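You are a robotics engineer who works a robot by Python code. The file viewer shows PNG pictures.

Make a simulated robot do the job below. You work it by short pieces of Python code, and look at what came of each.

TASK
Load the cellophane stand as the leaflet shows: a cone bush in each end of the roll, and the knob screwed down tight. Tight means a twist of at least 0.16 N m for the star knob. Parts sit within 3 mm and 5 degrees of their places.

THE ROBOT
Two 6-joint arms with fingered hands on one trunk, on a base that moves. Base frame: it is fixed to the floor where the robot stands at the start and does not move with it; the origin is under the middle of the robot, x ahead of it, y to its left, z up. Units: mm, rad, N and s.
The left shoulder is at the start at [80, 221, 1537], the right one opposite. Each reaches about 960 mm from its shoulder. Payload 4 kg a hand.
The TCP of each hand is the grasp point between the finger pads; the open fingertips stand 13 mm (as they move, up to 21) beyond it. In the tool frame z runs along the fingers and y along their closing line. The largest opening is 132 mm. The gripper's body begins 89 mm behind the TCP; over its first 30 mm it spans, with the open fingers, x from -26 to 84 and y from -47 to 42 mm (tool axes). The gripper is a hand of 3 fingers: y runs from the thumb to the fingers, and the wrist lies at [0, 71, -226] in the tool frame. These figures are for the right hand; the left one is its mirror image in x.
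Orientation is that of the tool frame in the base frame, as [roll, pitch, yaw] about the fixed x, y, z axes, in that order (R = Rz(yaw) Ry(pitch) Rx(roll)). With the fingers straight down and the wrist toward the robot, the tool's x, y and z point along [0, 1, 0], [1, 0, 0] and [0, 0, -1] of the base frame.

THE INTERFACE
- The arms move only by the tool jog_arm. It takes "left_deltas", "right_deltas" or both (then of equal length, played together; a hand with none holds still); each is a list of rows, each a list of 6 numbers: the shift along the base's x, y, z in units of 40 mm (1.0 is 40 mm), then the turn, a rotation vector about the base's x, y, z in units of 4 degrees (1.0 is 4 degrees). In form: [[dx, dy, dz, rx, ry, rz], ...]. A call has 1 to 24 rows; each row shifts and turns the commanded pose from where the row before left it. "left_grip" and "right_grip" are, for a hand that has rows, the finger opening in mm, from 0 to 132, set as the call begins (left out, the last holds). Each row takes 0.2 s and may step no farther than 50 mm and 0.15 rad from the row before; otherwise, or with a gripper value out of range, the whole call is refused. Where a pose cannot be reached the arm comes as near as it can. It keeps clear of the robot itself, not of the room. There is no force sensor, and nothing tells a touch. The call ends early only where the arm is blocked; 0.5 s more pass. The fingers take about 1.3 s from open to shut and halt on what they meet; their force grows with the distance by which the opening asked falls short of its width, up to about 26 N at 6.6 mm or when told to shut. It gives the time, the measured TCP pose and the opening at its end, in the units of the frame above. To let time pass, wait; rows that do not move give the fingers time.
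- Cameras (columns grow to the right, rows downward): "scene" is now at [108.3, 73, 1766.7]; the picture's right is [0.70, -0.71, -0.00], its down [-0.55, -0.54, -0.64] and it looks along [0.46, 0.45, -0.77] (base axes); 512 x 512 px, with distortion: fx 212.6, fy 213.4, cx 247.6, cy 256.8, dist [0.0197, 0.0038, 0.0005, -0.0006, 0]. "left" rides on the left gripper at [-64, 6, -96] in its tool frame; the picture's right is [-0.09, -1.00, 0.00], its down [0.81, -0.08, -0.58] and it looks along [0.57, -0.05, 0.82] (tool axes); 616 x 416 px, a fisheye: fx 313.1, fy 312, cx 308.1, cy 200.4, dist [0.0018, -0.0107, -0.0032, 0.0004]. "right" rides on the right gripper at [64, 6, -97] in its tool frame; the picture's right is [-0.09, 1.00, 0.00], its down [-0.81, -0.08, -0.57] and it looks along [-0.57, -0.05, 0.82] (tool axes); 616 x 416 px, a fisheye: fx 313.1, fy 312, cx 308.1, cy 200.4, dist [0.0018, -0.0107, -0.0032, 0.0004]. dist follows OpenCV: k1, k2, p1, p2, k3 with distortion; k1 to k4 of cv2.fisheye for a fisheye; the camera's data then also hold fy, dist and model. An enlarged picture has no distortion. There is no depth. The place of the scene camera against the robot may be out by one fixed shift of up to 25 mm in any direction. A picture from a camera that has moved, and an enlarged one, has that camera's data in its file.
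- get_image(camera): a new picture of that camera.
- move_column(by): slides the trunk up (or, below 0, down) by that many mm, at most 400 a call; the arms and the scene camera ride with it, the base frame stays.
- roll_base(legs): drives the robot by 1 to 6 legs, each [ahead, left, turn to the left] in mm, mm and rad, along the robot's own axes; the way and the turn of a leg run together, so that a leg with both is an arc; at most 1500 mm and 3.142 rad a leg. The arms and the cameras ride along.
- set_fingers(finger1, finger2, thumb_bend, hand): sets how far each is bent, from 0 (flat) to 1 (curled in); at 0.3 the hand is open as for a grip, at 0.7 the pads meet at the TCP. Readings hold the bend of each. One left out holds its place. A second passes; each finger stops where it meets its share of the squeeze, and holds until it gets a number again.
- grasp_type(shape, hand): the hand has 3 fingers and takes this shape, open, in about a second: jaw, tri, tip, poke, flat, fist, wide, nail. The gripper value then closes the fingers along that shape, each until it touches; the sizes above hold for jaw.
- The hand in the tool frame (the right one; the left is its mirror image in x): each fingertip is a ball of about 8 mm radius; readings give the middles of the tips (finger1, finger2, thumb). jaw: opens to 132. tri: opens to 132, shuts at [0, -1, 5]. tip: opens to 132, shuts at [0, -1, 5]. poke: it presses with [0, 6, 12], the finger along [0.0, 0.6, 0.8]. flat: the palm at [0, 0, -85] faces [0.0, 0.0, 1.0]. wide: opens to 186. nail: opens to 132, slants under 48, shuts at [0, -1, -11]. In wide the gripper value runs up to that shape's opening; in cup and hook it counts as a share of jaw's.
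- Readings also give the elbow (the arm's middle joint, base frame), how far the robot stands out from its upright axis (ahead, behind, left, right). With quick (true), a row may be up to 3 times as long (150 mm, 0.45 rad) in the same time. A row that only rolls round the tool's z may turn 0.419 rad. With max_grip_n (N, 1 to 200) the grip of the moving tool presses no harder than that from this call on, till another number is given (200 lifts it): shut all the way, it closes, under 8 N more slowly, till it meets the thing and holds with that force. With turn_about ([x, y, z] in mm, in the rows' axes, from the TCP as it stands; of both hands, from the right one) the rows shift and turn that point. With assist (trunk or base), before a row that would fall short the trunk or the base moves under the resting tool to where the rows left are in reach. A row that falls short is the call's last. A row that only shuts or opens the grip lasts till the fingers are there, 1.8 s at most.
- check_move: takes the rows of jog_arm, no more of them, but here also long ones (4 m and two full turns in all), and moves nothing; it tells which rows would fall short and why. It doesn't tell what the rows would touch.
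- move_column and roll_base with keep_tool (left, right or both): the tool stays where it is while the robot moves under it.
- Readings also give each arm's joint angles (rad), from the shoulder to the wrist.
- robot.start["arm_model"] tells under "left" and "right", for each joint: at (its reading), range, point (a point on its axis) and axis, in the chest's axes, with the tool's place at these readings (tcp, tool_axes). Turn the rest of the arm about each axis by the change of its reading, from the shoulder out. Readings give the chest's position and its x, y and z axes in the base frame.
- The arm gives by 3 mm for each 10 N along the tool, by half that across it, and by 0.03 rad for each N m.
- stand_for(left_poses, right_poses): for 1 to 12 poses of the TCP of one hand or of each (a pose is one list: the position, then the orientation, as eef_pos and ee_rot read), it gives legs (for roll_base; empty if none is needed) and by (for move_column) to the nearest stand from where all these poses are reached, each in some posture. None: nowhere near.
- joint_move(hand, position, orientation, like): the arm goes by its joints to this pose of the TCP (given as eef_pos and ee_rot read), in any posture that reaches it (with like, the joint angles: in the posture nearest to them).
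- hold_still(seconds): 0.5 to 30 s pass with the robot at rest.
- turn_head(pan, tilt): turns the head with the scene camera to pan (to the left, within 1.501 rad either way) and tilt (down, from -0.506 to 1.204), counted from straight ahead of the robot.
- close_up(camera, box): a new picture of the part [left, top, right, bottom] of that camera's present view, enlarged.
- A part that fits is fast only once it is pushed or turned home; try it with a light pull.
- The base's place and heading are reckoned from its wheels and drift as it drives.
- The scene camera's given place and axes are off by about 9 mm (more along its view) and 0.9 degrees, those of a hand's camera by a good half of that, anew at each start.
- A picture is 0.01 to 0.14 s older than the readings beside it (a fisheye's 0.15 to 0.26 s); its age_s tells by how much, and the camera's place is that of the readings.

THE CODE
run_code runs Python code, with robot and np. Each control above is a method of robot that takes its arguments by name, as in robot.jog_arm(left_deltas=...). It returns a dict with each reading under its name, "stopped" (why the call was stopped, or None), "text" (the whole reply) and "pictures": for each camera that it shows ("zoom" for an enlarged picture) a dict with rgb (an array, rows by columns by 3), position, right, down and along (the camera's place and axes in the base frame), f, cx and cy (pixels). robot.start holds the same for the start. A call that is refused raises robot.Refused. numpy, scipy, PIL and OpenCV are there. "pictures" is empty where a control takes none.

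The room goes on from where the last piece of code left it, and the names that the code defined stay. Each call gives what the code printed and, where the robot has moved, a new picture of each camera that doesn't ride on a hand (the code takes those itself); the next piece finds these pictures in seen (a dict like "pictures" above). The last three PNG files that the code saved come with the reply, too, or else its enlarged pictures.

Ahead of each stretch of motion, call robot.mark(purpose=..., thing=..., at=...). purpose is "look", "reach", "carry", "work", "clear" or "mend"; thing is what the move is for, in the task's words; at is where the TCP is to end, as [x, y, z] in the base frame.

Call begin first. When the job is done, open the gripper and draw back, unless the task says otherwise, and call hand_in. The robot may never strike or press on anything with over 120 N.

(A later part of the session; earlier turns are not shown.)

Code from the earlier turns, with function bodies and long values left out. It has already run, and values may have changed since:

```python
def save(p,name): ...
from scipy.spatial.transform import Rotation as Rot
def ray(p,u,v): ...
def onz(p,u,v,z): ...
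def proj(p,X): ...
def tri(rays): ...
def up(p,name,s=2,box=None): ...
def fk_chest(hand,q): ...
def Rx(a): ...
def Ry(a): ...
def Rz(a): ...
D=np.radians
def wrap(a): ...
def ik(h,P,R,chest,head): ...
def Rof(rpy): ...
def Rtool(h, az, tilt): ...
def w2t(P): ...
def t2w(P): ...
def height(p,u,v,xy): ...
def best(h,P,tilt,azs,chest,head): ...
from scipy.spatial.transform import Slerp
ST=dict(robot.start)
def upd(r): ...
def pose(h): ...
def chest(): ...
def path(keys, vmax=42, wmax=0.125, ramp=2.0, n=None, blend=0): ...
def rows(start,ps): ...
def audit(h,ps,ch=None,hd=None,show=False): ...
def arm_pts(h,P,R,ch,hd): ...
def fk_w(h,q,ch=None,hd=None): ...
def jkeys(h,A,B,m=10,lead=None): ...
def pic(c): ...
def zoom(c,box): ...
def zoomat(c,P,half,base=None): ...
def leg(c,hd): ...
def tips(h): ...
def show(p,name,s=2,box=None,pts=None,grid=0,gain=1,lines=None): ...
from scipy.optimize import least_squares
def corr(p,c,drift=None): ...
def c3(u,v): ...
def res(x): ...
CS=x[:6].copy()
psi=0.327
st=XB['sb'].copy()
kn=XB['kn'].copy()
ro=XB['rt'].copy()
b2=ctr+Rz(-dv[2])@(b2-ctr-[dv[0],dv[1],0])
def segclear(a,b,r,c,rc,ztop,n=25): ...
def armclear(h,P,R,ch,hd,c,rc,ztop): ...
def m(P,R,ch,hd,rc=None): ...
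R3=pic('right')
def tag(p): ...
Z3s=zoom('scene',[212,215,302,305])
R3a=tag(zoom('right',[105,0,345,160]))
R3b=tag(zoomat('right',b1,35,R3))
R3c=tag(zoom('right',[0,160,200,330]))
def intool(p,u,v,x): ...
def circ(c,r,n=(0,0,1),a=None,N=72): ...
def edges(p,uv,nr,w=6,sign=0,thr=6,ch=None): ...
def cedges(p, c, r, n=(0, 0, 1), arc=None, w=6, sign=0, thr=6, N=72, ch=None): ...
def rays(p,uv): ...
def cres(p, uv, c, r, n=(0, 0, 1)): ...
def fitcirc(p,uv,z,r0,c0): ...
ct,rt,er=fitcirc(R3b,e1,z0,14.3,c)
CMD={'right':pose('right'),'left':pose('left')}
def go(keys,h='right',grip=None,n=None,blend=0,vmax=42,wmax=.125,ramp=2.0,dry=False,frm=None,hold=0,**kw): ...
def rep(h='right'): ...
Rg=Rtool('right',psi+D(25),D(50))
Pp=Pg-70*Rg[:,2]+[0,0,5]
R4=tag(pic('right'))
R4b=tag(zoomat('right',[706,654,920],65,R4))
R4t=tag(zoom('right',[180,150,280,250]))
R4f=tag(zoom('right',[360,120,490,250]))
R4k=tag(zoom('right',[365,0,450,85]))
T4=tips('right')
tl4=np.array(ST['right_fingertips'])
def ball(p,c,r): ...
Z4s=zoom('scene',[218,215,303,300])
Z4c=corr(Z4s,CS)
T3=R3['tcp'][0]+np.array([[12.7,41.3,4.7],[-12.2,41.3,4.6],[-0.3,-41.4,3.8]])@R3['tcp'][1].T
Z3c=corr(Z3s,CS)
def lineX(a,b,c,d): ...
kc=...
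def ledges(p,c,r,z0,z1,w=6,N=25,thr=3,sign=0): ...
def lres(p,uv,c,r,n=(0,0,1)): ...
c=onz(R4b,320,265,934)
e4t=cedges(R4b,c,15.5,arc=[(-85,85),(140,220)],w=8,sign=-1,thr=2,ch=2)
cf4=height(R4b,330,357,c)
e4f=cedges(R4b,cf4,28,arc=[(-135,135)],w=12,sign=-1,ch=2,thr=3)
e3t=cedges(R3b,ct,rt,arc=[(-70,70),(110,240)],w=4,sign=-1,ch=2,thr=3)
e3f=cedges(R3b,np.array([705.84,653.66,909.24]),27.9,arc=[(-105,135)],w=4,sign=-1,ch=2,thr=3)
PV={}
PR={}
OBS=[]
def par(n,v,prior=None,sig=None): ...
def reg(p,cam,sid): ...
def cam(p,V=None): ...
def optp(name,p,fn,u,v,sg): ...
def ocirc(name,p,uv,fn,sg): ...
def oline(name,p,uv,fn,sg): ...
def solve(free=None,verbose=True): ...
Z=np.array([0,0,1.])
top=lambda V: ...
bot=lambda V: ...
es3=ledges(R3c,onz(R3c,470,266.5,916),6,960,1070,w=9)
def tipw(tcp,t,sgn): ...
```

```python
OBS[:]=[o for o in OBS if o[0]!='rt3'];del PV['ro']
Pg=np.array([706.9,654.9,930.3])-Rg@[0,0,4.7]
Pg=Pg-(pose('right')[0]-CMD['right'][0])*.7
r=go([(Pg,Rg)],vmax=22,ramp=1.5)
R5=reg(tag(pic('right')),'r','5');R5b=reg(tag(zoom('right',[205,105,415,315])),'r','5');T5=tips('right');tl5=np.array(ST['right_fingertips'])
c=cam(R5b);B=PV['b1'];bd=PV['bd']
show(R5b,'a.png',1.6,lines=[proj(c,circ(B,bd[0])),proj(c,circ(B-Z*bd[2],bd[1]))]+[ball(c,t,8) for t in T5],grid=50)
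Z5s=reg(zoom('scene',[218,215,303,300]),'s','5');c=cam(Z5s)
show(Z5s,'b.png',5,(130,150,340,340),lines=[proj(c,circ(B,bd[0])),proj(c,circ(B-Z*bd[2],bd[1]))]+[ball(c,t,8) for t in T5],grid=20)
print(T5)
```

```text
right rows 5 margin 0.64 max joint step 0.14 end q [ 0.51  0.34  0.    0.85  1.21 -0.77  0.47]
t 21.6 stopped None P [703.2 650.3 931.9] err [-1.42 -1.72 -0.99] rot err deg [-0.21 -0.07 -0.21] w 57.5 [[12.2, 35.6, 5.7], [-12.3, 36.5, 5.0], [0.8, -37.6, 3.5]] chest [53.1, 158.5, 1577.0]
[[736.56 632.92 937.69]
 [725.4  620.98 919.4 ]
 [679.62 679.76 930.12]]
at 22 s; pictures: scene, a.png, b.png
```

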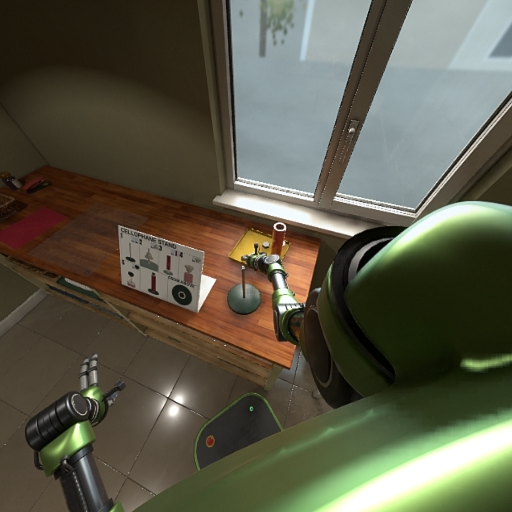

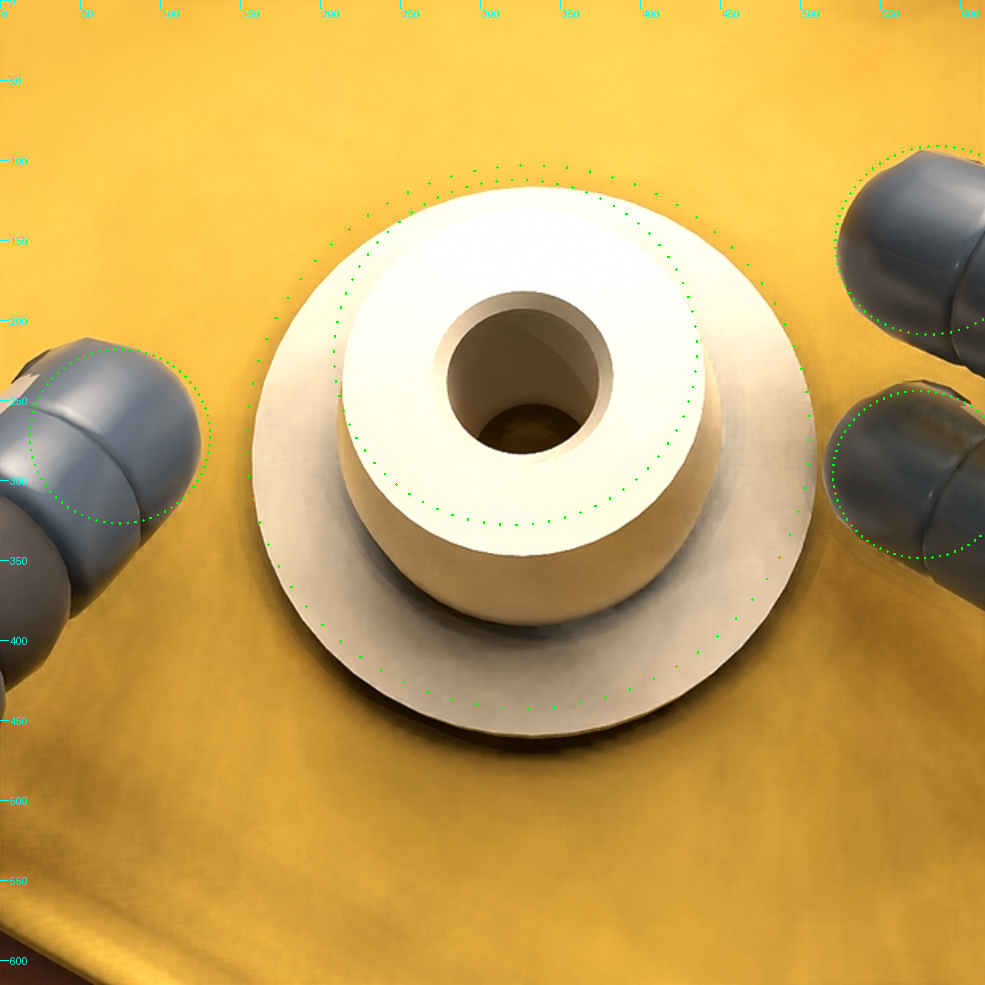

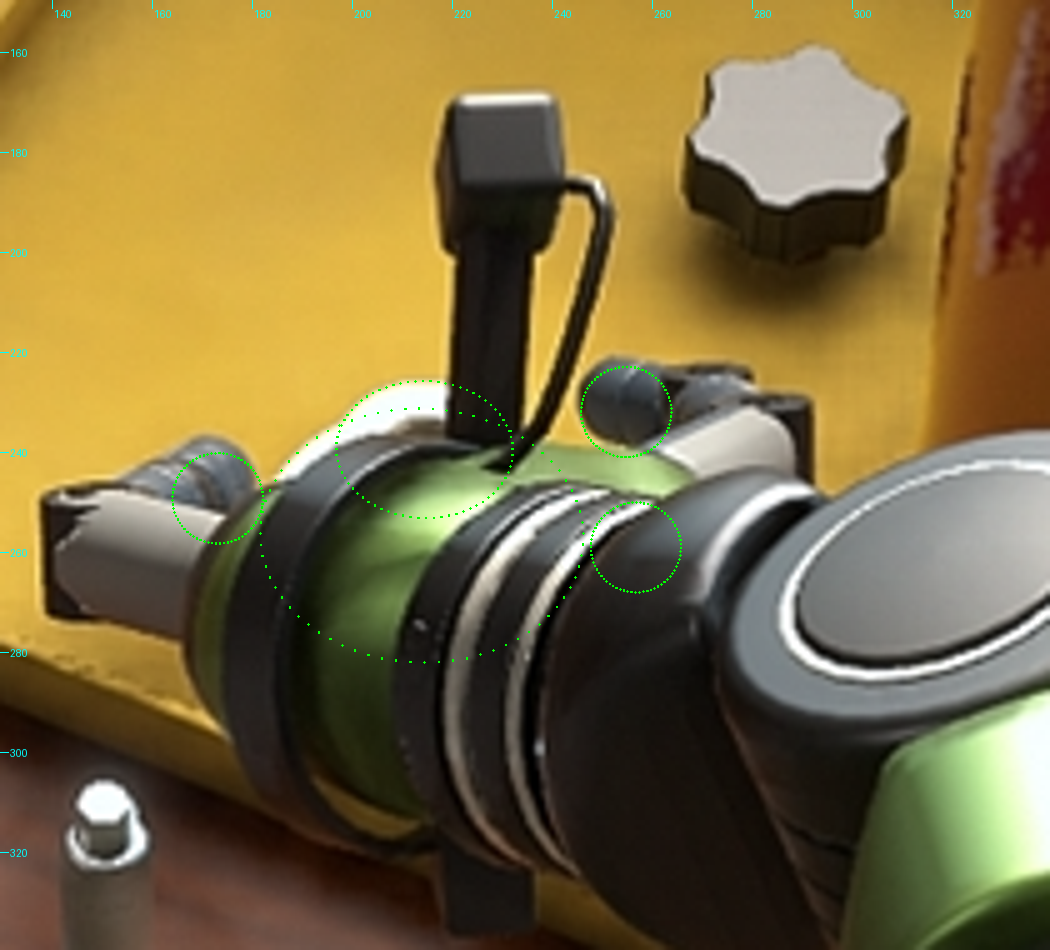

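```python
np.set_printoptions(precision=2,suppress=True,linewidth=170)
for p in(R3,R4,R5):
    P,R=p['tcp'];print(R.T@(p['position']-P),R.T@p['along']*100,R.T@p['right']*100,p['age_s'])
for p in(Z3s,Z4s,Z5s): print(p['position'],p['along']*100,p['right']*100)
# new pose model: true = command + common offset + small own error; readings are noisy looks at it
STOP={'3':dict(cmd=R3['tcp'],rd=R3['tcp']),'4':dict(cmd=(Pp,Rg),rd=R4['tcp']),'5':dict(cmd=(Pg,Rg),rd=R5['tcp'])}
P,R=R4['tcp'];TC=(R.T@(R4['position']-P),R.T@np.stack([R4['right'],R4['down'],R4['along']],1))
SC=dict(position=np.mean([p['position'] for p in(Z3s,Z4s,Z5s)],0),right=Z4s['right'],down=Z4s['down'],along=Z4s['along'])
for k in [k for k in PV if k[0]=='n' and PV[k].size==6]: del PV[k];del PR[k]
par('off',np.zeros(6),sig=[2,2,2,.01,.01,.01])
def tcp(sid,V=None):
    V=V or PV;P,R=STOP[sid]['cmd'];e=V[STOP[sid].get('off','off')]+V['nr'+sid];return P+e[:3],Rot.from_rotvec(e[3:]).as_matrix()@R
def rdres(sid):
    def f(V):
        P,R=tcp(sid,V);P2,R2=STOP[sid]['rd'];return np.r_[(P-P2)/.9,Rot.from_matrix(R@R2.T).as_rotvec()/.003]
    return f
def addstop(sid):
    par('nr'+sid,np.zeros(6),sig=[.4,.4,.4,.0015,.0015,.0015]);OBS.append(('rd'+sid,rdres(sid)))
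def reg(p,c,sid):
    p['cam']=c;p['sid']=sid
    if c=='s':
        p.update(SC)
        if 'ns'+sid not in PV: par('ns'+sid,np.zeros(6),sig=[.3,.3,.3,.0005,.0005,.0005])
    return p
def cam(p,V=None):
    V=V or PV
    if p['cam']=='s': return corr(p,V['cs']+V['ns'+p['sid']])
    P,R=tcp(p['sid'],V);B=R@TC[1];q=dict(p);q.update(position=P+R@TC[0],right=B[:,0],down=B[:,1],along=B[:,2]);return corr(q,V['cr'])
for s_ in '345': addstop(s_)
reg(Z3s,'s','3');reg(Z4s,'s','4');reg(Z5s,'s','5')
def tipw(sid,t,sgn):
    def f(V):
        P,R=tcp(sid,V);return P+R@(np.array(t)+[0,sgn*V['tv'][0],0])
    return f
OBS[:]=[o for o in OBS if o[0] not in('th4','f14','f24','ths4','f1s4','ths3')]
tn=np.array([[12.2,36.4,5.0],[-12.2,36.6,4.8],[0,-37.4,3.9]])
optp('th4',R4t,tipw('4',tn[2],1),283,300,9);optp('f14',R4f,tipw('4',tn[0],-1),205,197,8);optp('f24',R4f,tipw('4',tn[1],-1),181,402,7)
optp('ths4',Z4s,tipw('4',tn[2],1),174.3,261.5,1.);optp('f1s4',Z4s,tipw('4',tn[0],-1),262.8,244.5,1.);optp('ths3',Z3s,tipw('3',[0,-41.4,3.9],1),453.7,354.5,1.2)
optp('ths5',Z5s,tipw('5',tn[2],1),171.5,246.3,1.);optp('f1s5',Z5s,tipw('5',tn[0],-1),254.8,230,1.)
optp('kns5',Z5s,lambda V:V['kn'],288.8,174.5,.6);optp('st5',Z5s,top,150.4,310,.6)
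c=cam(R5b);c1=onz(c,327,236,PV['b1'][2]);c2=onz(c,334,285,PV['b1'][2]-24.2)
e5t=cedges(c,c1,15.6,arc=[(-80,80)],w=7,sign=-1,ch=2,thr=3);e5f=cedges(c,c2,29,w=7,sign=-1,ch=2,thr=3)
ocirc('b1t5',R5b,e5t,lambda V:(V['b1'],V['bd'][0]),.1);ocirc('b1f5',R5b,e5f,lambda V:(V['b1']-Z*V['bd'][2],V['bd'][1]),.1)
solve()
for s_ in '345': print(s_,tcp(s_)[0]-STOP[s_]['cmd'][0],PV['nr'+s_][:3],np.degrees(PV['nr'+s_][3:]))
P,R=tcp('5');print('tips',P+tn@R.T,'flange top',PV['b1'][2]-PV['bd'][2],'axis in tool',R.T@(np.r_[PV['b1'][:2],(P+R@[0,0,4.5])[2]]-P))
show(R5b,'a.png',1.3,lines=[e5t,e5f])
```

```text
[ 63.62   5.6  -97.36] [-57.36  -5.49  81.73] [-9.38 99.56  0.11] 0.189
[ 63.88   6.59 -95.19] [-57.1   -5.69  81.89] [-9.71 99.53  0.14] 0.206
[ 64.67   5.61 -96.44] [-57.1   -5.6   81.91] [-9.42 99.55  0.23] 0.195
[ 136.4  250.7 1804.7] [ 47.07  40.33 -78.47] [ 65.08 -75.92   0.02]
[ 137.1  251.6 1804.6] [ 47.05  40.29 -78.51] [ 65.07 -75.93   0.03]
[ 137.4  251.9 1804.6] [ 47.04  40.27 -78.52] [ 65.07 -75.93   0.04]
cr [-3.78 -0.81 -3.17 -0.12  0.33 -0.05] +- [0.44 0.47 1.3  0.11 0.11 0.15]
cs [ 30.67   7.4  -13.52   0.22   0.12   0.26] +- [4.65 4.64 6.35 0.24 0.23 0.22]
b1 [706.46 653.31 937.56] +- [0.76 0.84 1.34]
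bd [15.44 28.84 24.07] +- [0.04 0.07 0.06]
kn [811.82 651.5  933.92] +- [3.06 1.51 3.32]
b2 [866.93 598.81] +- [1.18 1.3 ]
sp [ 494.01  537.63  917.65 1159.49] +- [1.09 1.57 2.66 2.1 ]
sr [5.92] +- [0.08]
tv [0.04] +- [0.33]
off [-0.57 -0.25 -0.16 -0.16 -0.05 -0.15] +- [0.59 0.68 0.63 0.11 0.11 0.11]
res {'b1t3': 0.3, 'b1f3': 0.7, 'b1t4': 0.1, 'b1f4': 0.6, 'b1s3': 0.3, 'b1s4': 0.1, 'kns3': 0.3, 'kns4': 0.3, 'kn4': 0.2, 'b2': 0.0, 'st3': 0.6, 'st4': 0.3, 'sb3': 0.1, 'sb3r': 0.0, 'sl3': 0.7, 'rd3': 0.5, 'rd4': 0.7, 'rd5': 0.8, 'th4': 0.2, 'f14': 0.2, 'f24': 0.5, 'ths4': 0.6, 'f1s4': 1.0, 'ths3': 0.3, 'ths5': 0.4, 'f1s5': 0.8, 'kns5': 0.4, 'st5': 0.2, 'b1t5': 0.4, 'b1f5': 0.8}
3 [-0.5  -0.05  0.16] [0.07 0.2  0.32] [0.01 0.1  0.05]
4 [-0.22 -0.5  -0.4 ] [ 0.35 -0.25 -0.24] [-0.02 -0.02 -0.03]
5 [-1.09 -0.22 -0.22] [-0.52  0.03 -0.06] [ 0.01 -0.07 -0.02]
tips [[737.07 633.49 938.93]
 [725.77 622.38 920.37]
 [679.93 680.95 930.03]] flange top 913.4938013651359 axis in tool [-0.19  0.91  4.28]
at 22 s; pictures: a.png
```

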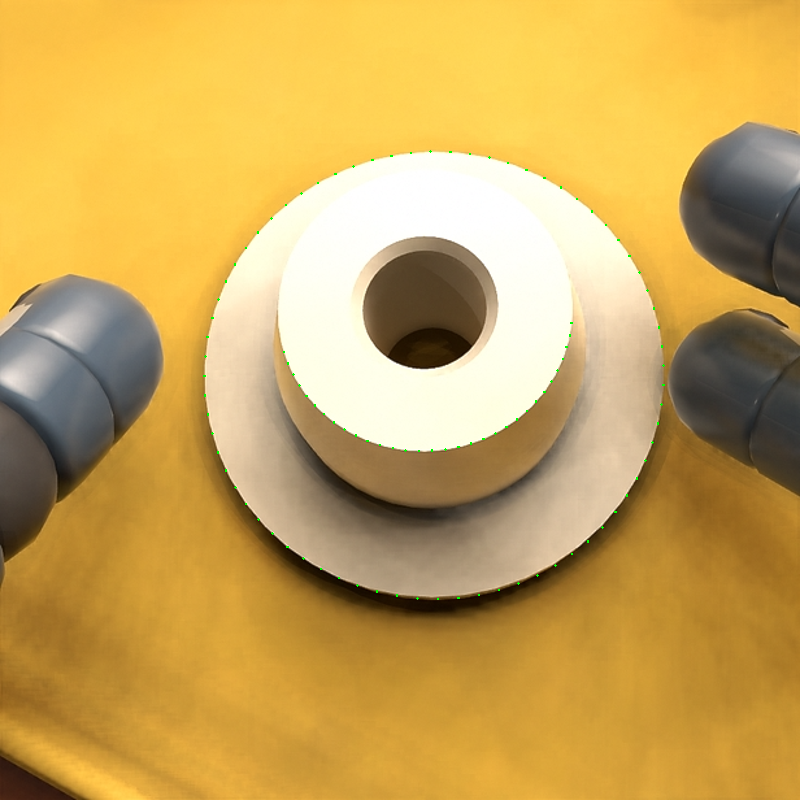

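```python
PR['cr']=(np.array([-.6,1,-1.5,0,0,0]),PR['cr'][1])
def step(dP=(0,0,0),h='right',grip=None,n=1,hold=0,dR=None,**kw):
    P,R=CMD[h];R2=R if dR is None else dR@R;sl=Slerp([0,1],Rot.from_matrix([R,R2]))
    ps=[(P+np.array(dP,float)*(i+1)/n,sl((i+1)/n).as_matrix()) for i in range(n)]
    if grip is not None: kw[h+'_grip']=grip
    r=upd(robot.jog_arm(**{h+'_deltas':rows((P,R),ps)+[[0.]*6]*hold},**kw));CMD[h]=ps[-1];rep(h);return r
def stop(sid,off='off'):
    STOP[sid]=dict(cmd=CMD['right'],rd=pose('right'),off=off,tips=np.array(ST['right_fingertips']));addstop(sid)
r=step(Rg[:,1]*.7+[0,0,1.0],grip=0,hold=6,max_grip_n=7)
print(r['text'])
stop('6');R6b=reg(zoom('right',[205,105,415,315]),'r','6');c=cam(R6b);B=PV['b1'];bd=PV['bd']
P,R=tcp('6');T6=P+STOP['6']['tips']@R.T
show(R6b,'a.png',1.6,lines=[proj(c,circ(B,bd[0])),proj(c,circ(B-Z*bd[2],bd[1]))]+[ball(c,t,8) for t in T6],grid=50)
```

```text
t 23.6 stopped None P [704.4 652.3 932.9] err [-0.71  0.78 -0.99] rot err deg [-0.21 -0.07 -0.21] w 32.2 [[11.8, 17.1, 5.0], [-12.3, 25.0, 5.3], [0.6, -27.6, 4.2]] chest [53.1, 158.6, 1577.0]
time_s: 23.6
left_eef_pos: [-54.5, 651.7, 1043.3]
left_ee_rot: [2.291, -0.001, 2.824]
left_gripper_width: 131.7
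left_shape: jaw
left_bend: [0.3, 0.3, 0.3]
left_fingertips: [[-12.2, 73.7, 4.3], [12.2, 74.2, 4.7], [-0.1, -74.6, 4.2]]
left_joint angles: [0.14, -0.387, 0.0, 2.155, 0.021, -1.618, -0.141]
left_elbow: [-151.2, 195.7, 1215.9]
right_eef_pos: [704.4, 652.3, 932.9]
right_ee_rot: [3.136, -0.871, 0.764]
right_gripper_width: 32.2
right_shape: jaw
right_bend: [0.65, 0.6, 0.58]
right_fingertips: [[11.8, 17.1, 5.0], [-12.3, 25.0, 5.3], [0.6, -27.6, 4.2]]
right_joint angles: [0.511, 0.326, 0.0, 0.888, 1.19, -0.775, 0.499]
right_elbow: [401.0, 271.1, 1235.1]
right joints allow a turn about the tool's z of: [1.222, -4.712]
trunk travel left (down, up): [-831.0, 9.0]
robot x, y, heading: [49.9, 157.3, 1.261]
stands out: [702.0, 290.0, 301.0, 513.0]
chest position: [53.1, 158.6, 1577.0]
chest axes: [[0.3074, 0.9516, -0.0016], [-0.9516, 0.3074, 0.0005], [0.001, 0.0014, 1.0]]
head pan, tilt: [-0.55, 0.902]
at 24 s; pictures: scene, a.png
```

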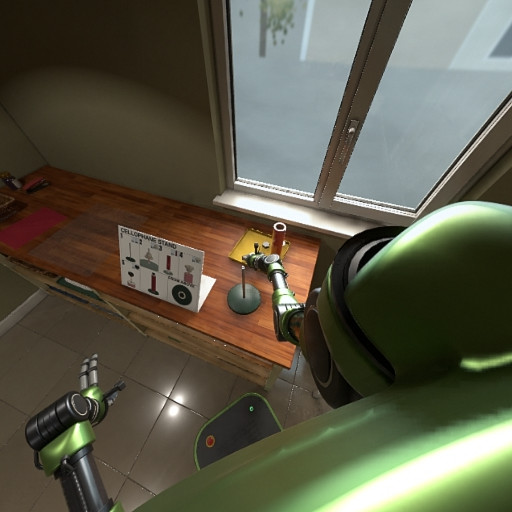

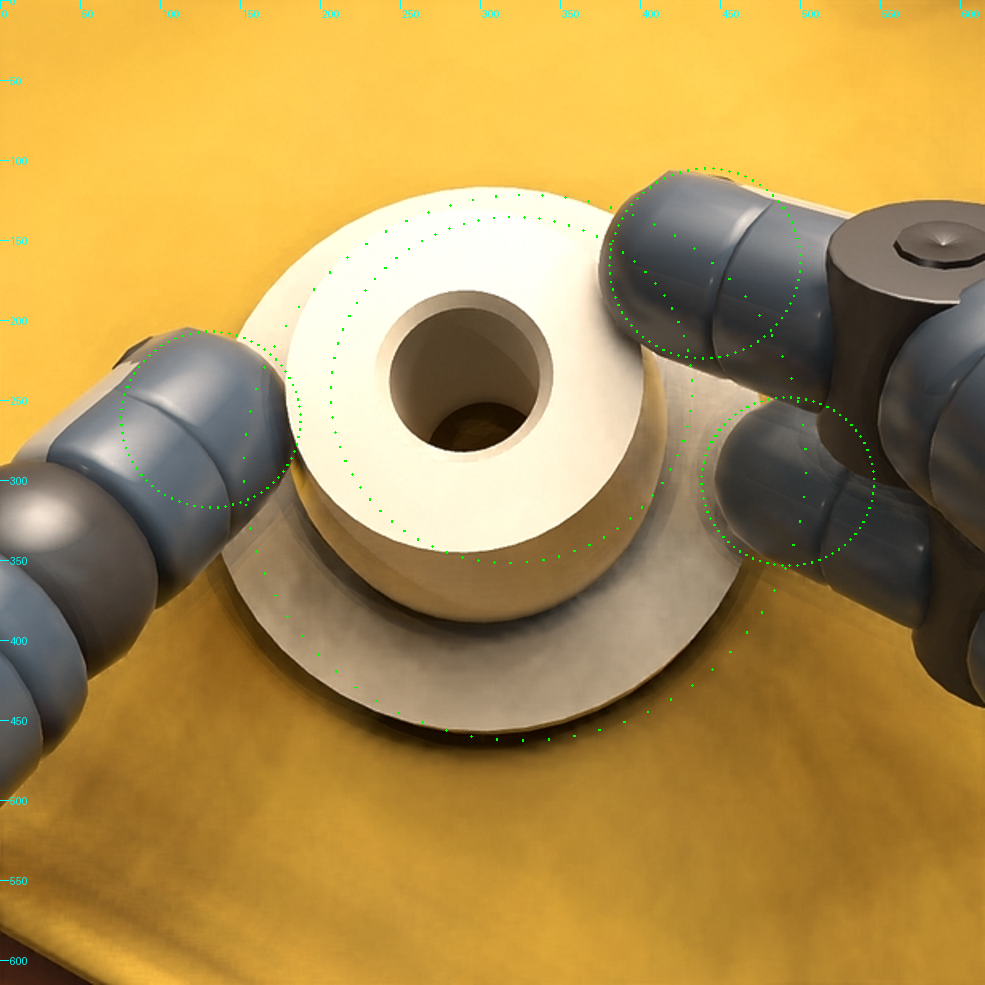

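```python
def fitbush(p,c0,n0=(0,0,1),arcs_t=[(-75,60)],arcs_f=[(-75,50),(140,235)],w=8,it=2,name=None,bore=True):
    # c0: centre of the cone's top face; returns centre and axis in the world
    bd=PV['bd'];x=np.r_[c0,n0[0]/n0[2],n0[1]/n0[2]]
    for k in range(it):
        n=np.r_[x[3:],1];n/=np.linalg.norm(n)
        et=cedges(p,x[:3],bd[0],n,arc=arcs_t,w=w,sign=-1,ch=2,thr=3,N=120);ef=cedges(p,x[:3]-n*bd[2],bd[1],n,arc=arcs_f,w=w,sign=-1,ch=2,thr=3,N=120)
        eb=cedges(p,x[:3],RB,n,arc=[(70,250)],w=w*.6,sign=1,ch=2,thr=3,N=60) if bore else np.zeros((0,2))
        def f(x):
            n=np.r_[x[3:],1];n/=np.linalg.norm(n)
            return np.r_[cres(p,et,x[:3],bd[0],n),cres(p,ef,x[:3]-n*bd[2],bd[1],n),cres(p,eb,x[:3],RB,n) if bore else []]
        s=least_squares(f,x,loss='soft_l1',f_scale=.08,x_scale=[1,1,1,.02,.02]);x=s.x;w=max(3,w/2)
    n=np.r_[x[3:],1];n/=np.linalg.norm(n)
    if name: show(p,name,1.5,lines=[et,ef,eb])
    print('bush top',x[:3],'tilt deg',np.degrees(x[3:]),'med res',np.median(np.abs(s.fun)).round(3),len(et),len(ef),len(eb))
    return x[:3],n
c=cam(R5b);eb=cedges(c,PV['b1'],7.7,arc=[(70,250)],w=4,sign=1,ch=2,thr=3);RB=fitcirc(c,eb,PV['b1'][2],7.7,PV['b1'])[1]
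RB=float(np.mean(np.linalg.norm(np.array([onz(c,*q,PV['b1'][2]) for q in eb])-PV['b1'],axis=1)));print('RB',RB)
fitbush(c,PV['b1'])
c=cam(R6b);fitbush(c,onz(c,290,233,PV['b1'][2]))
robot.mark(purpose='carry',thing='first cone bush onto the spindle',at=[490,535,945])
r=go([(CMD['right'][0]+[-4,-8,36],Rg)],vmax=14,ramp=2,max_grip_n=10)
stop('7');R7b=reg(zoom('right',[205,105,415,315]),'r','7');c=cam(R7b)
ct7,n7=fitbush(c,onz(c,290,233,PV['b1'][2]+36),w=14,it=3,name='a.png')
P,R=tcp('7');print('in tool',R.T@(ct7-P),R.T@n7)
```

```text
RB 7.672105766441169
bush top [706.5  653.33 937.44] tilt deg [-0.02 -0.1 ] med res 0.014 45 74 30
bush top [704.59 656.97 937.85] tilt deg [ 0.02 -0.08] med res 0.014 45 73 30
right rows 5 margin 0.68 max joint step 0.07 end q [ 0.52  0.26  0.    1.1   1.07 -0.84  0.67]
t 25.3 stopped None P [701.4 644.1 970.5] err [0.29 0.58 0.61] rot err deg [-0.21 -0.07 -0.21] w 25.7 [[11.8, 13.3, 6.0], [-11.7, 20.9, 4.8], [-0.1, -22.8, 3.2]] chest [53.2, 158.6, 1577.0]
bush top [702.75 645.91 971.8 ] tilt deg [ 5.82 -1.81] med res 0.083 9 63 4
in tool [ 3.78 -0.38  1.29] [ 0.79  0.1  -0.6 ]
at 25 s; pictures: scene, a.png
```

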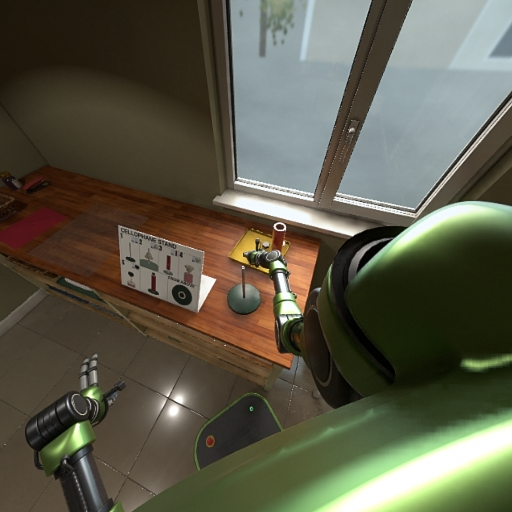

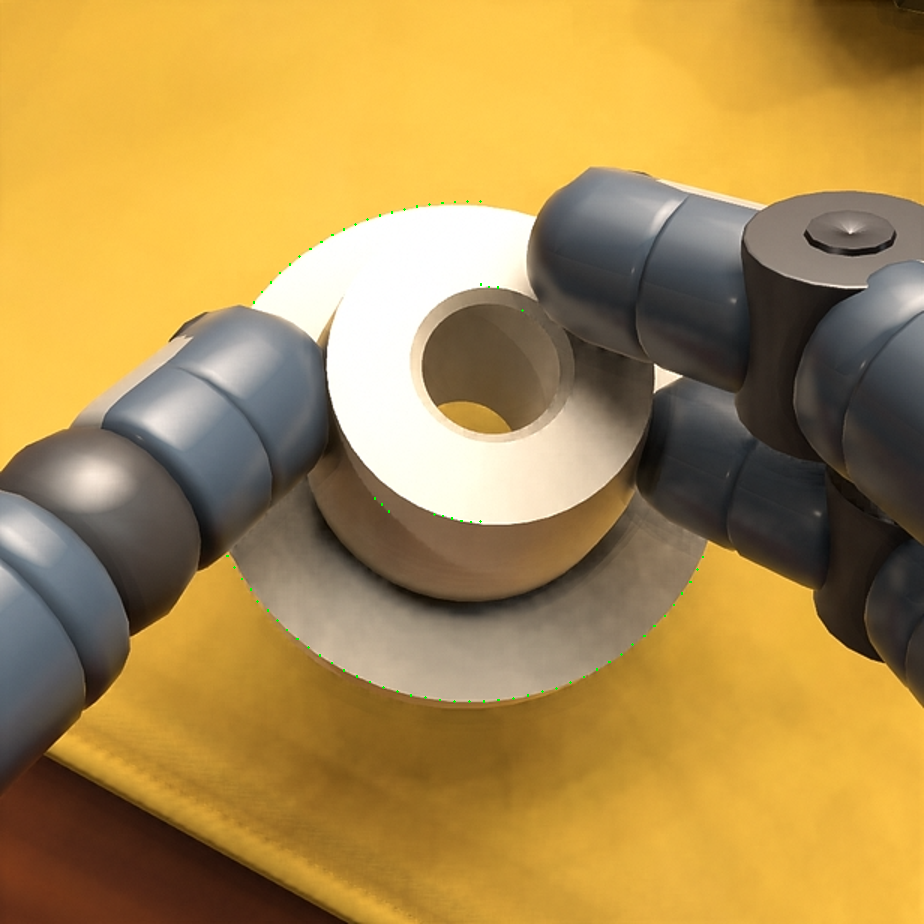

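```python
def initbush(c,ut,uf,z):
    a=onz(c,*ut,z);o,d=ray(c,*uf);L=PV['bd'][2];v=a-o;b=v@d;t=b+np.sqrt(max(b*b-v@v+L*L,0));f=o+d*t;return a,(a-f)/L
c=cam(R7b);a,n=initbush(c,(327,243),(311,303),972.5);print(a,n)
ct7,n7=fitbush(c,a,n,arcs_t=[(-100,70)],arcs_f=[(-60,60),(165,235)],w=10,it=3,name='a.png')
P,R=tcp('7');print('in tool',R.T@(ct7-P),R.T@n7,'nominal',R.T@Z)
R7c=reg(zoom('right',[205,105,415,315]),'r','7');c=cam(R7c)
ct7,n7=fitbush(c,ct7,n7,arcs_t=[(-100,70)],arcs_f=[(-60,60),(165,235)],w=6,it=3)
Tt=P+STOP['7']['tips']@R.T
for t in Tt:
    v=t-ct7;h=v@n7;print('tip height over top %.1f radius %.1f'%(h,np.linalg.norm(v-h*n7)))
```

```text
[703.08 644.36 972.5 ] [ 0.19 -0.03  0.98]
bush top [703.7  644.78 970.83] tilt deg [ 8.08 -4.46] med res 0.017 57 60 18
in tool [2.98 1.08 1.85] [ 0.79  0.15 -0.6 ] nominal [ 0.77  0.   -0.64]
bush top [703.69 644.77 970.85] tilt deg [ 8.04 -4.5 ] med res 0.018 57 60 18
tip height over top 6.3 radius 14.3
tip height over top -10.3 radius 22.6
tip height over top -6.9 radius 23.1
at 25 s; pictures: a.png
```

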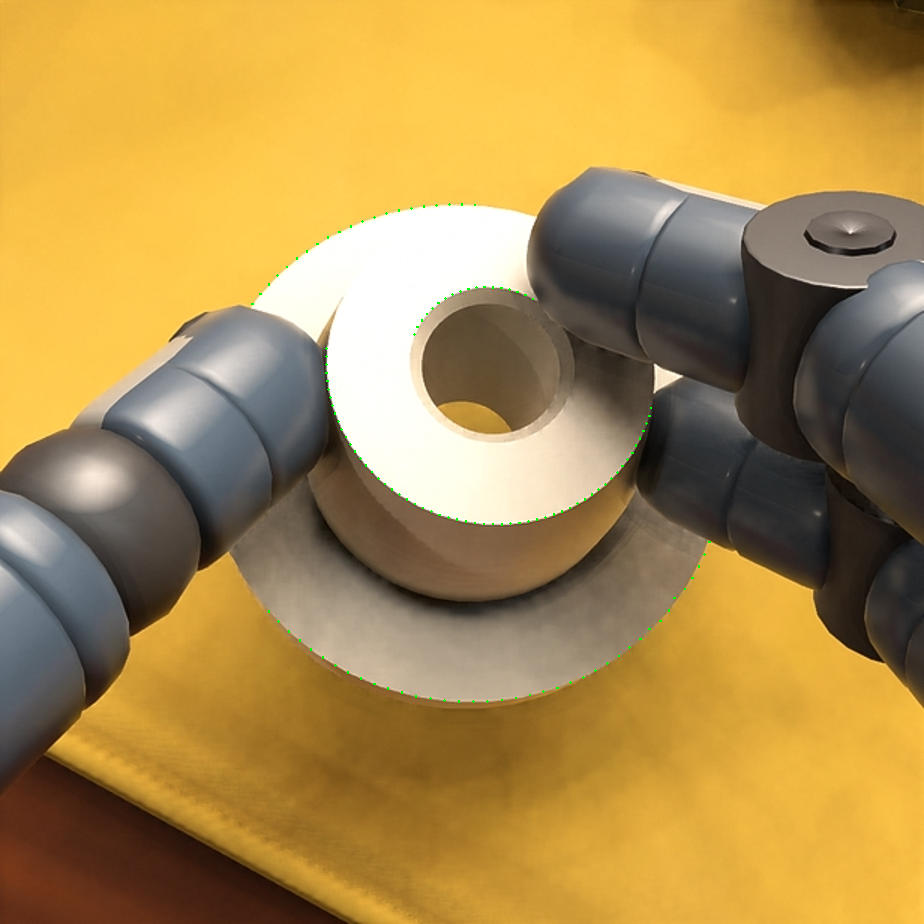

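```python
P,R=tcp('7');BT=(R.T@(ct7-P),R.T@n7)
def align(a,b):
    v=np.cross(a,b);s=np.linalg.norm(v);return np.eye(3) if s<1e-9 else Rot.from_rotvec(v/s*np.arctan2(s,a@b)).as_matrix()
def tocmd(P,R,off='off'):
    e=PV[off];return P-e[:3],Rot.from_rotvec(-e[3:]).as_matrix()@R
def handsph(w):
    y=w/2+8;k=38+.22*w;S=[]
    for x,s in((12,1),(-12,1),(0,-1)):
        pts=np.array([[x,s*y,5],[x,s*(y+k)/2,-22],[x,s*k,-53],[x,s*30,-90]])
        for i in range(3):
            for t in(0,.33,.66): S.append((pts[i]+t*(pts[i+1]-pts[i]),9+i*1.5))
    S+=[(np.array(c,float),r) for c,r in(([0,0,-125],45),([0,20,-160],48),([0,45,-195],52),([0,71,-226],62),([70,6,-106],20),([45,6,-125],16))]
    return S
def handclear(P,R,w,c,rc,ztop,extra=()):
    o=9e9
    for s,r in handsph(w)+list(extra):
        X=P+R@s;o=min(o,np.hypot(max(np.linalg.norm(X[:2]-c[:2])-rc,0),max(X[2]-ztop,0))-r)
    return o
sp=PV['sp'];Rins=Rz(D(22))@align(n7,Z)@R
def bushpose(xy,zbot,Rr=None):
    Rr=Rins if Rr is None else Rr
    return tocmd(np.r_[xy,zbot+32.]-Rr@BT[0],Rr)
fdir=np.array([np.cos(psi+D(35)),np.sin(psi+D(35))])
K2=bushpose(sp[:2]+68*fdir,sp[3]+24)
K1=(np.array([660,622,1130.]),Slerp([0,1],Rot.from_matrix([Rg,K2[1]]))(.65).as_matrix())
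K1b=(np.array([595,602,1215.]),K2[1])
ps=go([K1,K1b,K2],dry=True,blend=1.2,vmax=36)
ch,hd=chest();ex=[(BT[0]-28*BT[1],31)]
for P,R in ps: print(P,'hand %.0f arm %.0f roll %.0f'%(handclear(P,R,26,sp,6,sp[3],ex),armclear('right',P,R,ch,hd,sp,6,sp[3]),handclear(P,R,26,np.array([792,573]),29,1125,ex)))
dn=path([bushpose(sp[:2],sp[3]+10),bushpose(sp[:2],sp[2])]);audit('right',dn)
print([round(handclear(P,R,26,sp,6,sp[3])) for P,R in dn])
```

```text
right rows 12 margin 0.36 max joint step 0.13 end q [ 0.41 -0.05  0.    2.21  0.8  -1.53  1.1 ]
[698.38 642.09 980.51] hand 75 arm 79 roll 47
[ 692.02  638.76 1005.29] hand 73 arm 80 roll 51
[ 683.84  634.48 1037.14] hand 68 arm 83 roll 57
[ 675.66  630.2  1069.  ] hand 64 arm 93 roll 63
[ 666.84  625.82 1100.52] hand 63 arm 108 roll 70
[ 654.41  620.87 1130.2 ] hand 62 arm 124 roll 85
[ 638.15  615.33 1157.91] hand 65 arm 140 roll 99
[ 618.52  609.29 1183.6 ] hand 74 arm 157 roll 120
[ 595.23  603.17 1202.33] hand 76 arm 169 roll 145
[ 568.28  597.01 1213.52] hand 65 arm 176 roll 173
[ 543.51  592.18 1214.36] hand 45 arm 176 roll 196
[ 532.65  590.11 1214.23] hand 38 arm 176 roll 206
right rows 8 margin 0.24 max joint step 0.13 end q [ 0.44 -0.28  0.    1.63  1.02 -1.03  0.42]
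[16, 6, 6, 6, 6, 6, 6, 6]
at 25 s; pictures: scene
```

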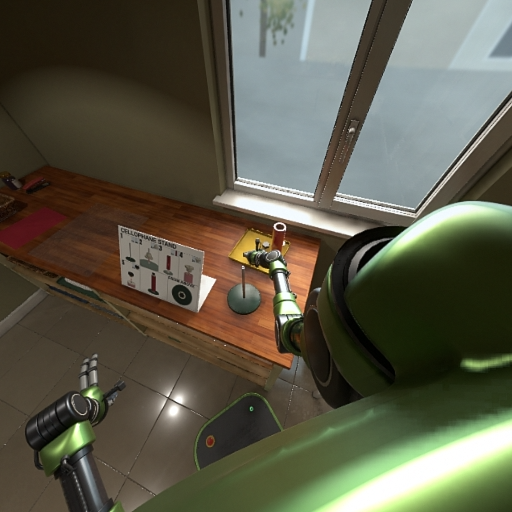

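```python
r=go([K1,K1b,K2],blend=1.2,vmax=36)
stop('8');R8=reg(pic('right'),'r','8');R8b=reg(zoom('right',[205,105,415,315]),'r','8');c=cam(R8b);P,R=tcp('8')
ct8,n8=fitbush(c,P+R@BT[0],R@BT[1],arcs_t=[(-100,70)],arcs_f=[(-60,60),(165,235)],w=10,it=3,name='a.png')
print('in tool',R.T@(ct8-P),R.T@n8,BT)
show(R8,'b.png',1.6,pts=proj(cam(R8),[top(PV),bot(PV)]))
R8s=reg(zoomat('right',top(PV),42,cam(R8)),'r','8');show(R8s,'c.png',1.4,grid=50,pts=proj(cam(R8s),[top(PV)]))
```

```text
right rows 12 margin 0.36 max joint step 0.13 end q [ 0.41 -0.05  0.    2.21  0.8  -1.53  1.1 ]
t 28.2 stopped None P [ 532.9  589.  1214.8] err [ 0.25 -1.11  0.57] rot err deg [-0.2   0.12  0.14] w 25.0 [[12.0, 11.6, 4.9], [-11.7, 20.9, 4.8], [-0.1, -22.8, 3.2]] chest [51.9, 157.5, 1577.4]
bush top [ 533.72  592.29 1215.33] tilt deg [-0.34 -0.42] med res 0.033 57 55 19
in tool [2.68 0.66 1.58] [ 0.78  0.15 -0.61] (array([2.98, 1.08, 1.82]), array([ 0.79,  0.15, -0.6 ]))
at 28 s; pictures: scene, a.png, b.png, c.png
```

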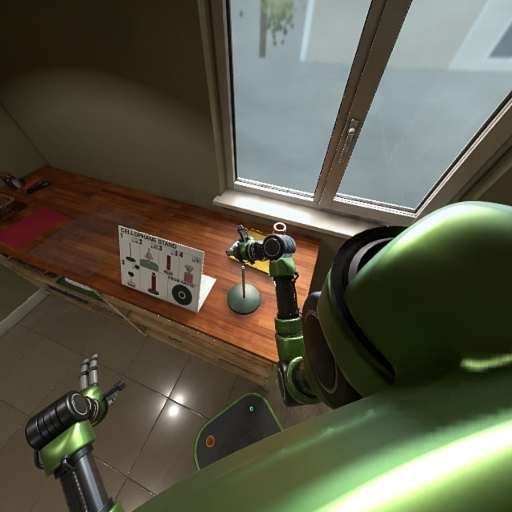

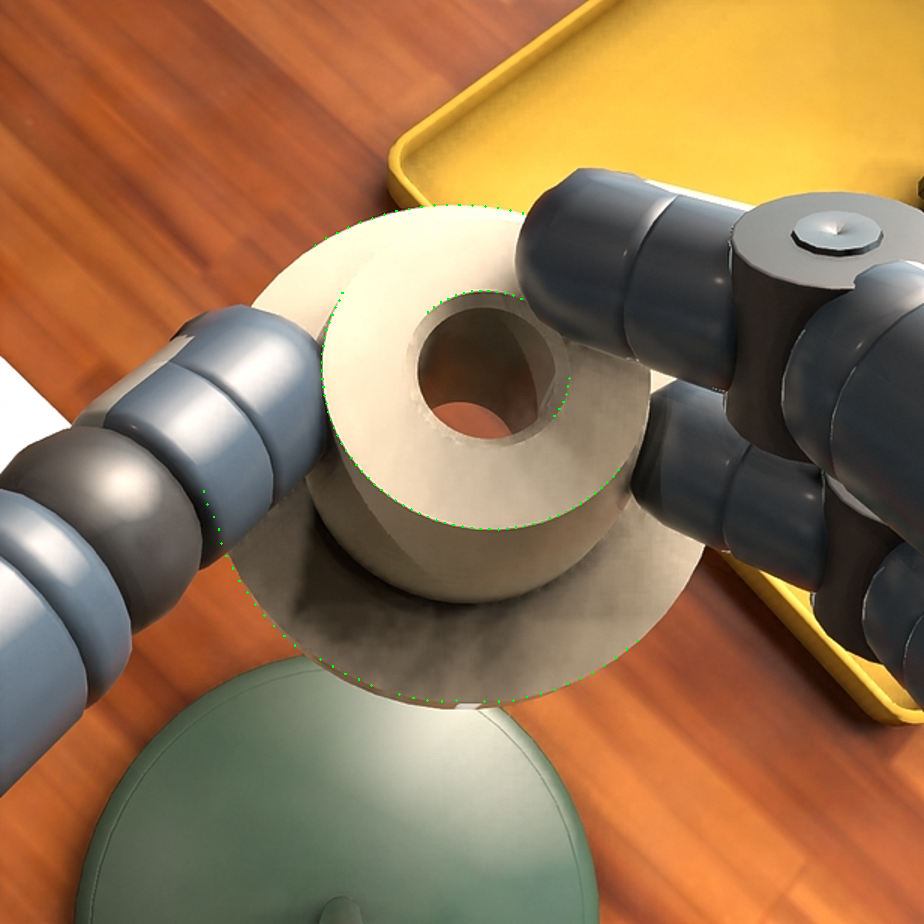

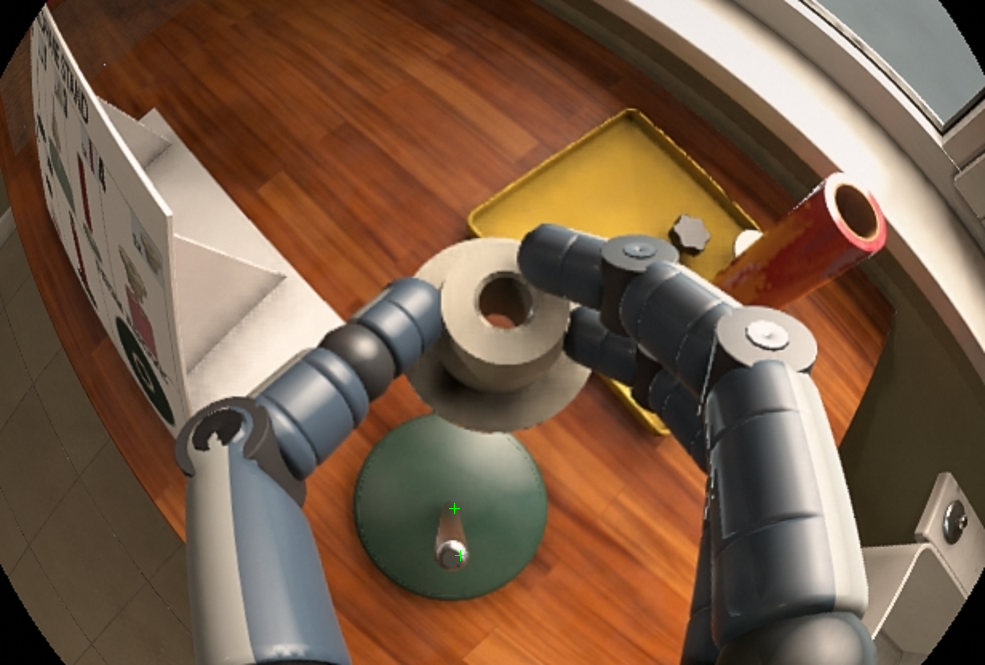

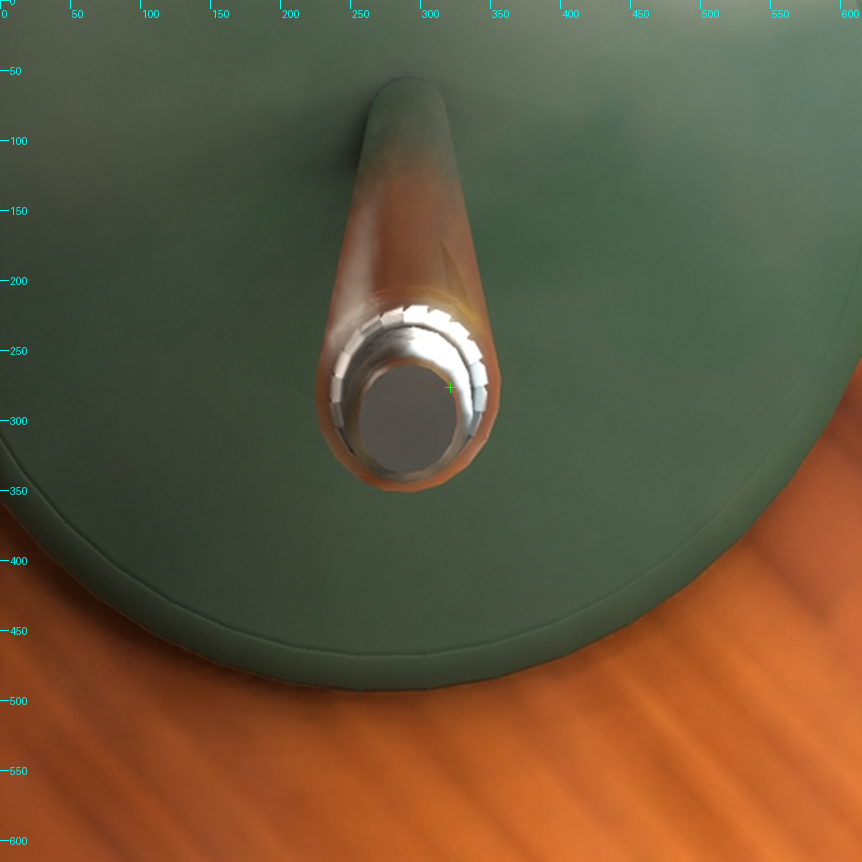

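```python
optp('st8',R8s,top,291.5,299,2);optp('sb8',R8s,bot,292,79,2)
R8k=reg(zoom('right',[400,100,570,210]),'r','8');Z8s=reg(zoom('scene',[212,215,297,300]),'s','8')
R8p=reg(zoom('right',[210,245,355,390]),'r','8')
solve(verbose=False);print(PV['sp'])
c=cam(R8p);ep=cedges(c,bot(PV)-Z*3,76,arc=[(0,360)],w=10,sign=1,ch=0,thr=4);print(fitcirc(c,ep,PV['sp'][2]-3,76,bot(PV)))
show(R8p,'a.png',1.3,lines=[ep]);show(R8k,'b.png',1.6,grid=50,pts=proj(cam(R8k),[PV['kn'],np.r_[PV['b2'],PV['b1'][2]]]))
P,R=tcp('8');c=cam(Z8s)
show(Z8s,'c.png',4,(80,100,330,350),grid=20,pts=proj(c,[top(PV)]),lines=[proj(c,circ(ct8-n8*24.1,28.84,n8)),proj(c,circ(ct8-n8*32.1,28.84,n8))])
```

```text
[ 493.31  538.28  915.1  1164.2 ]
(array([495.49, 537.81, 912.1 ]), np.float64(77.27105901724947), np.float64(1.7833304849131206))
at 28 s; pictures: a.png, b.png, c.png
```

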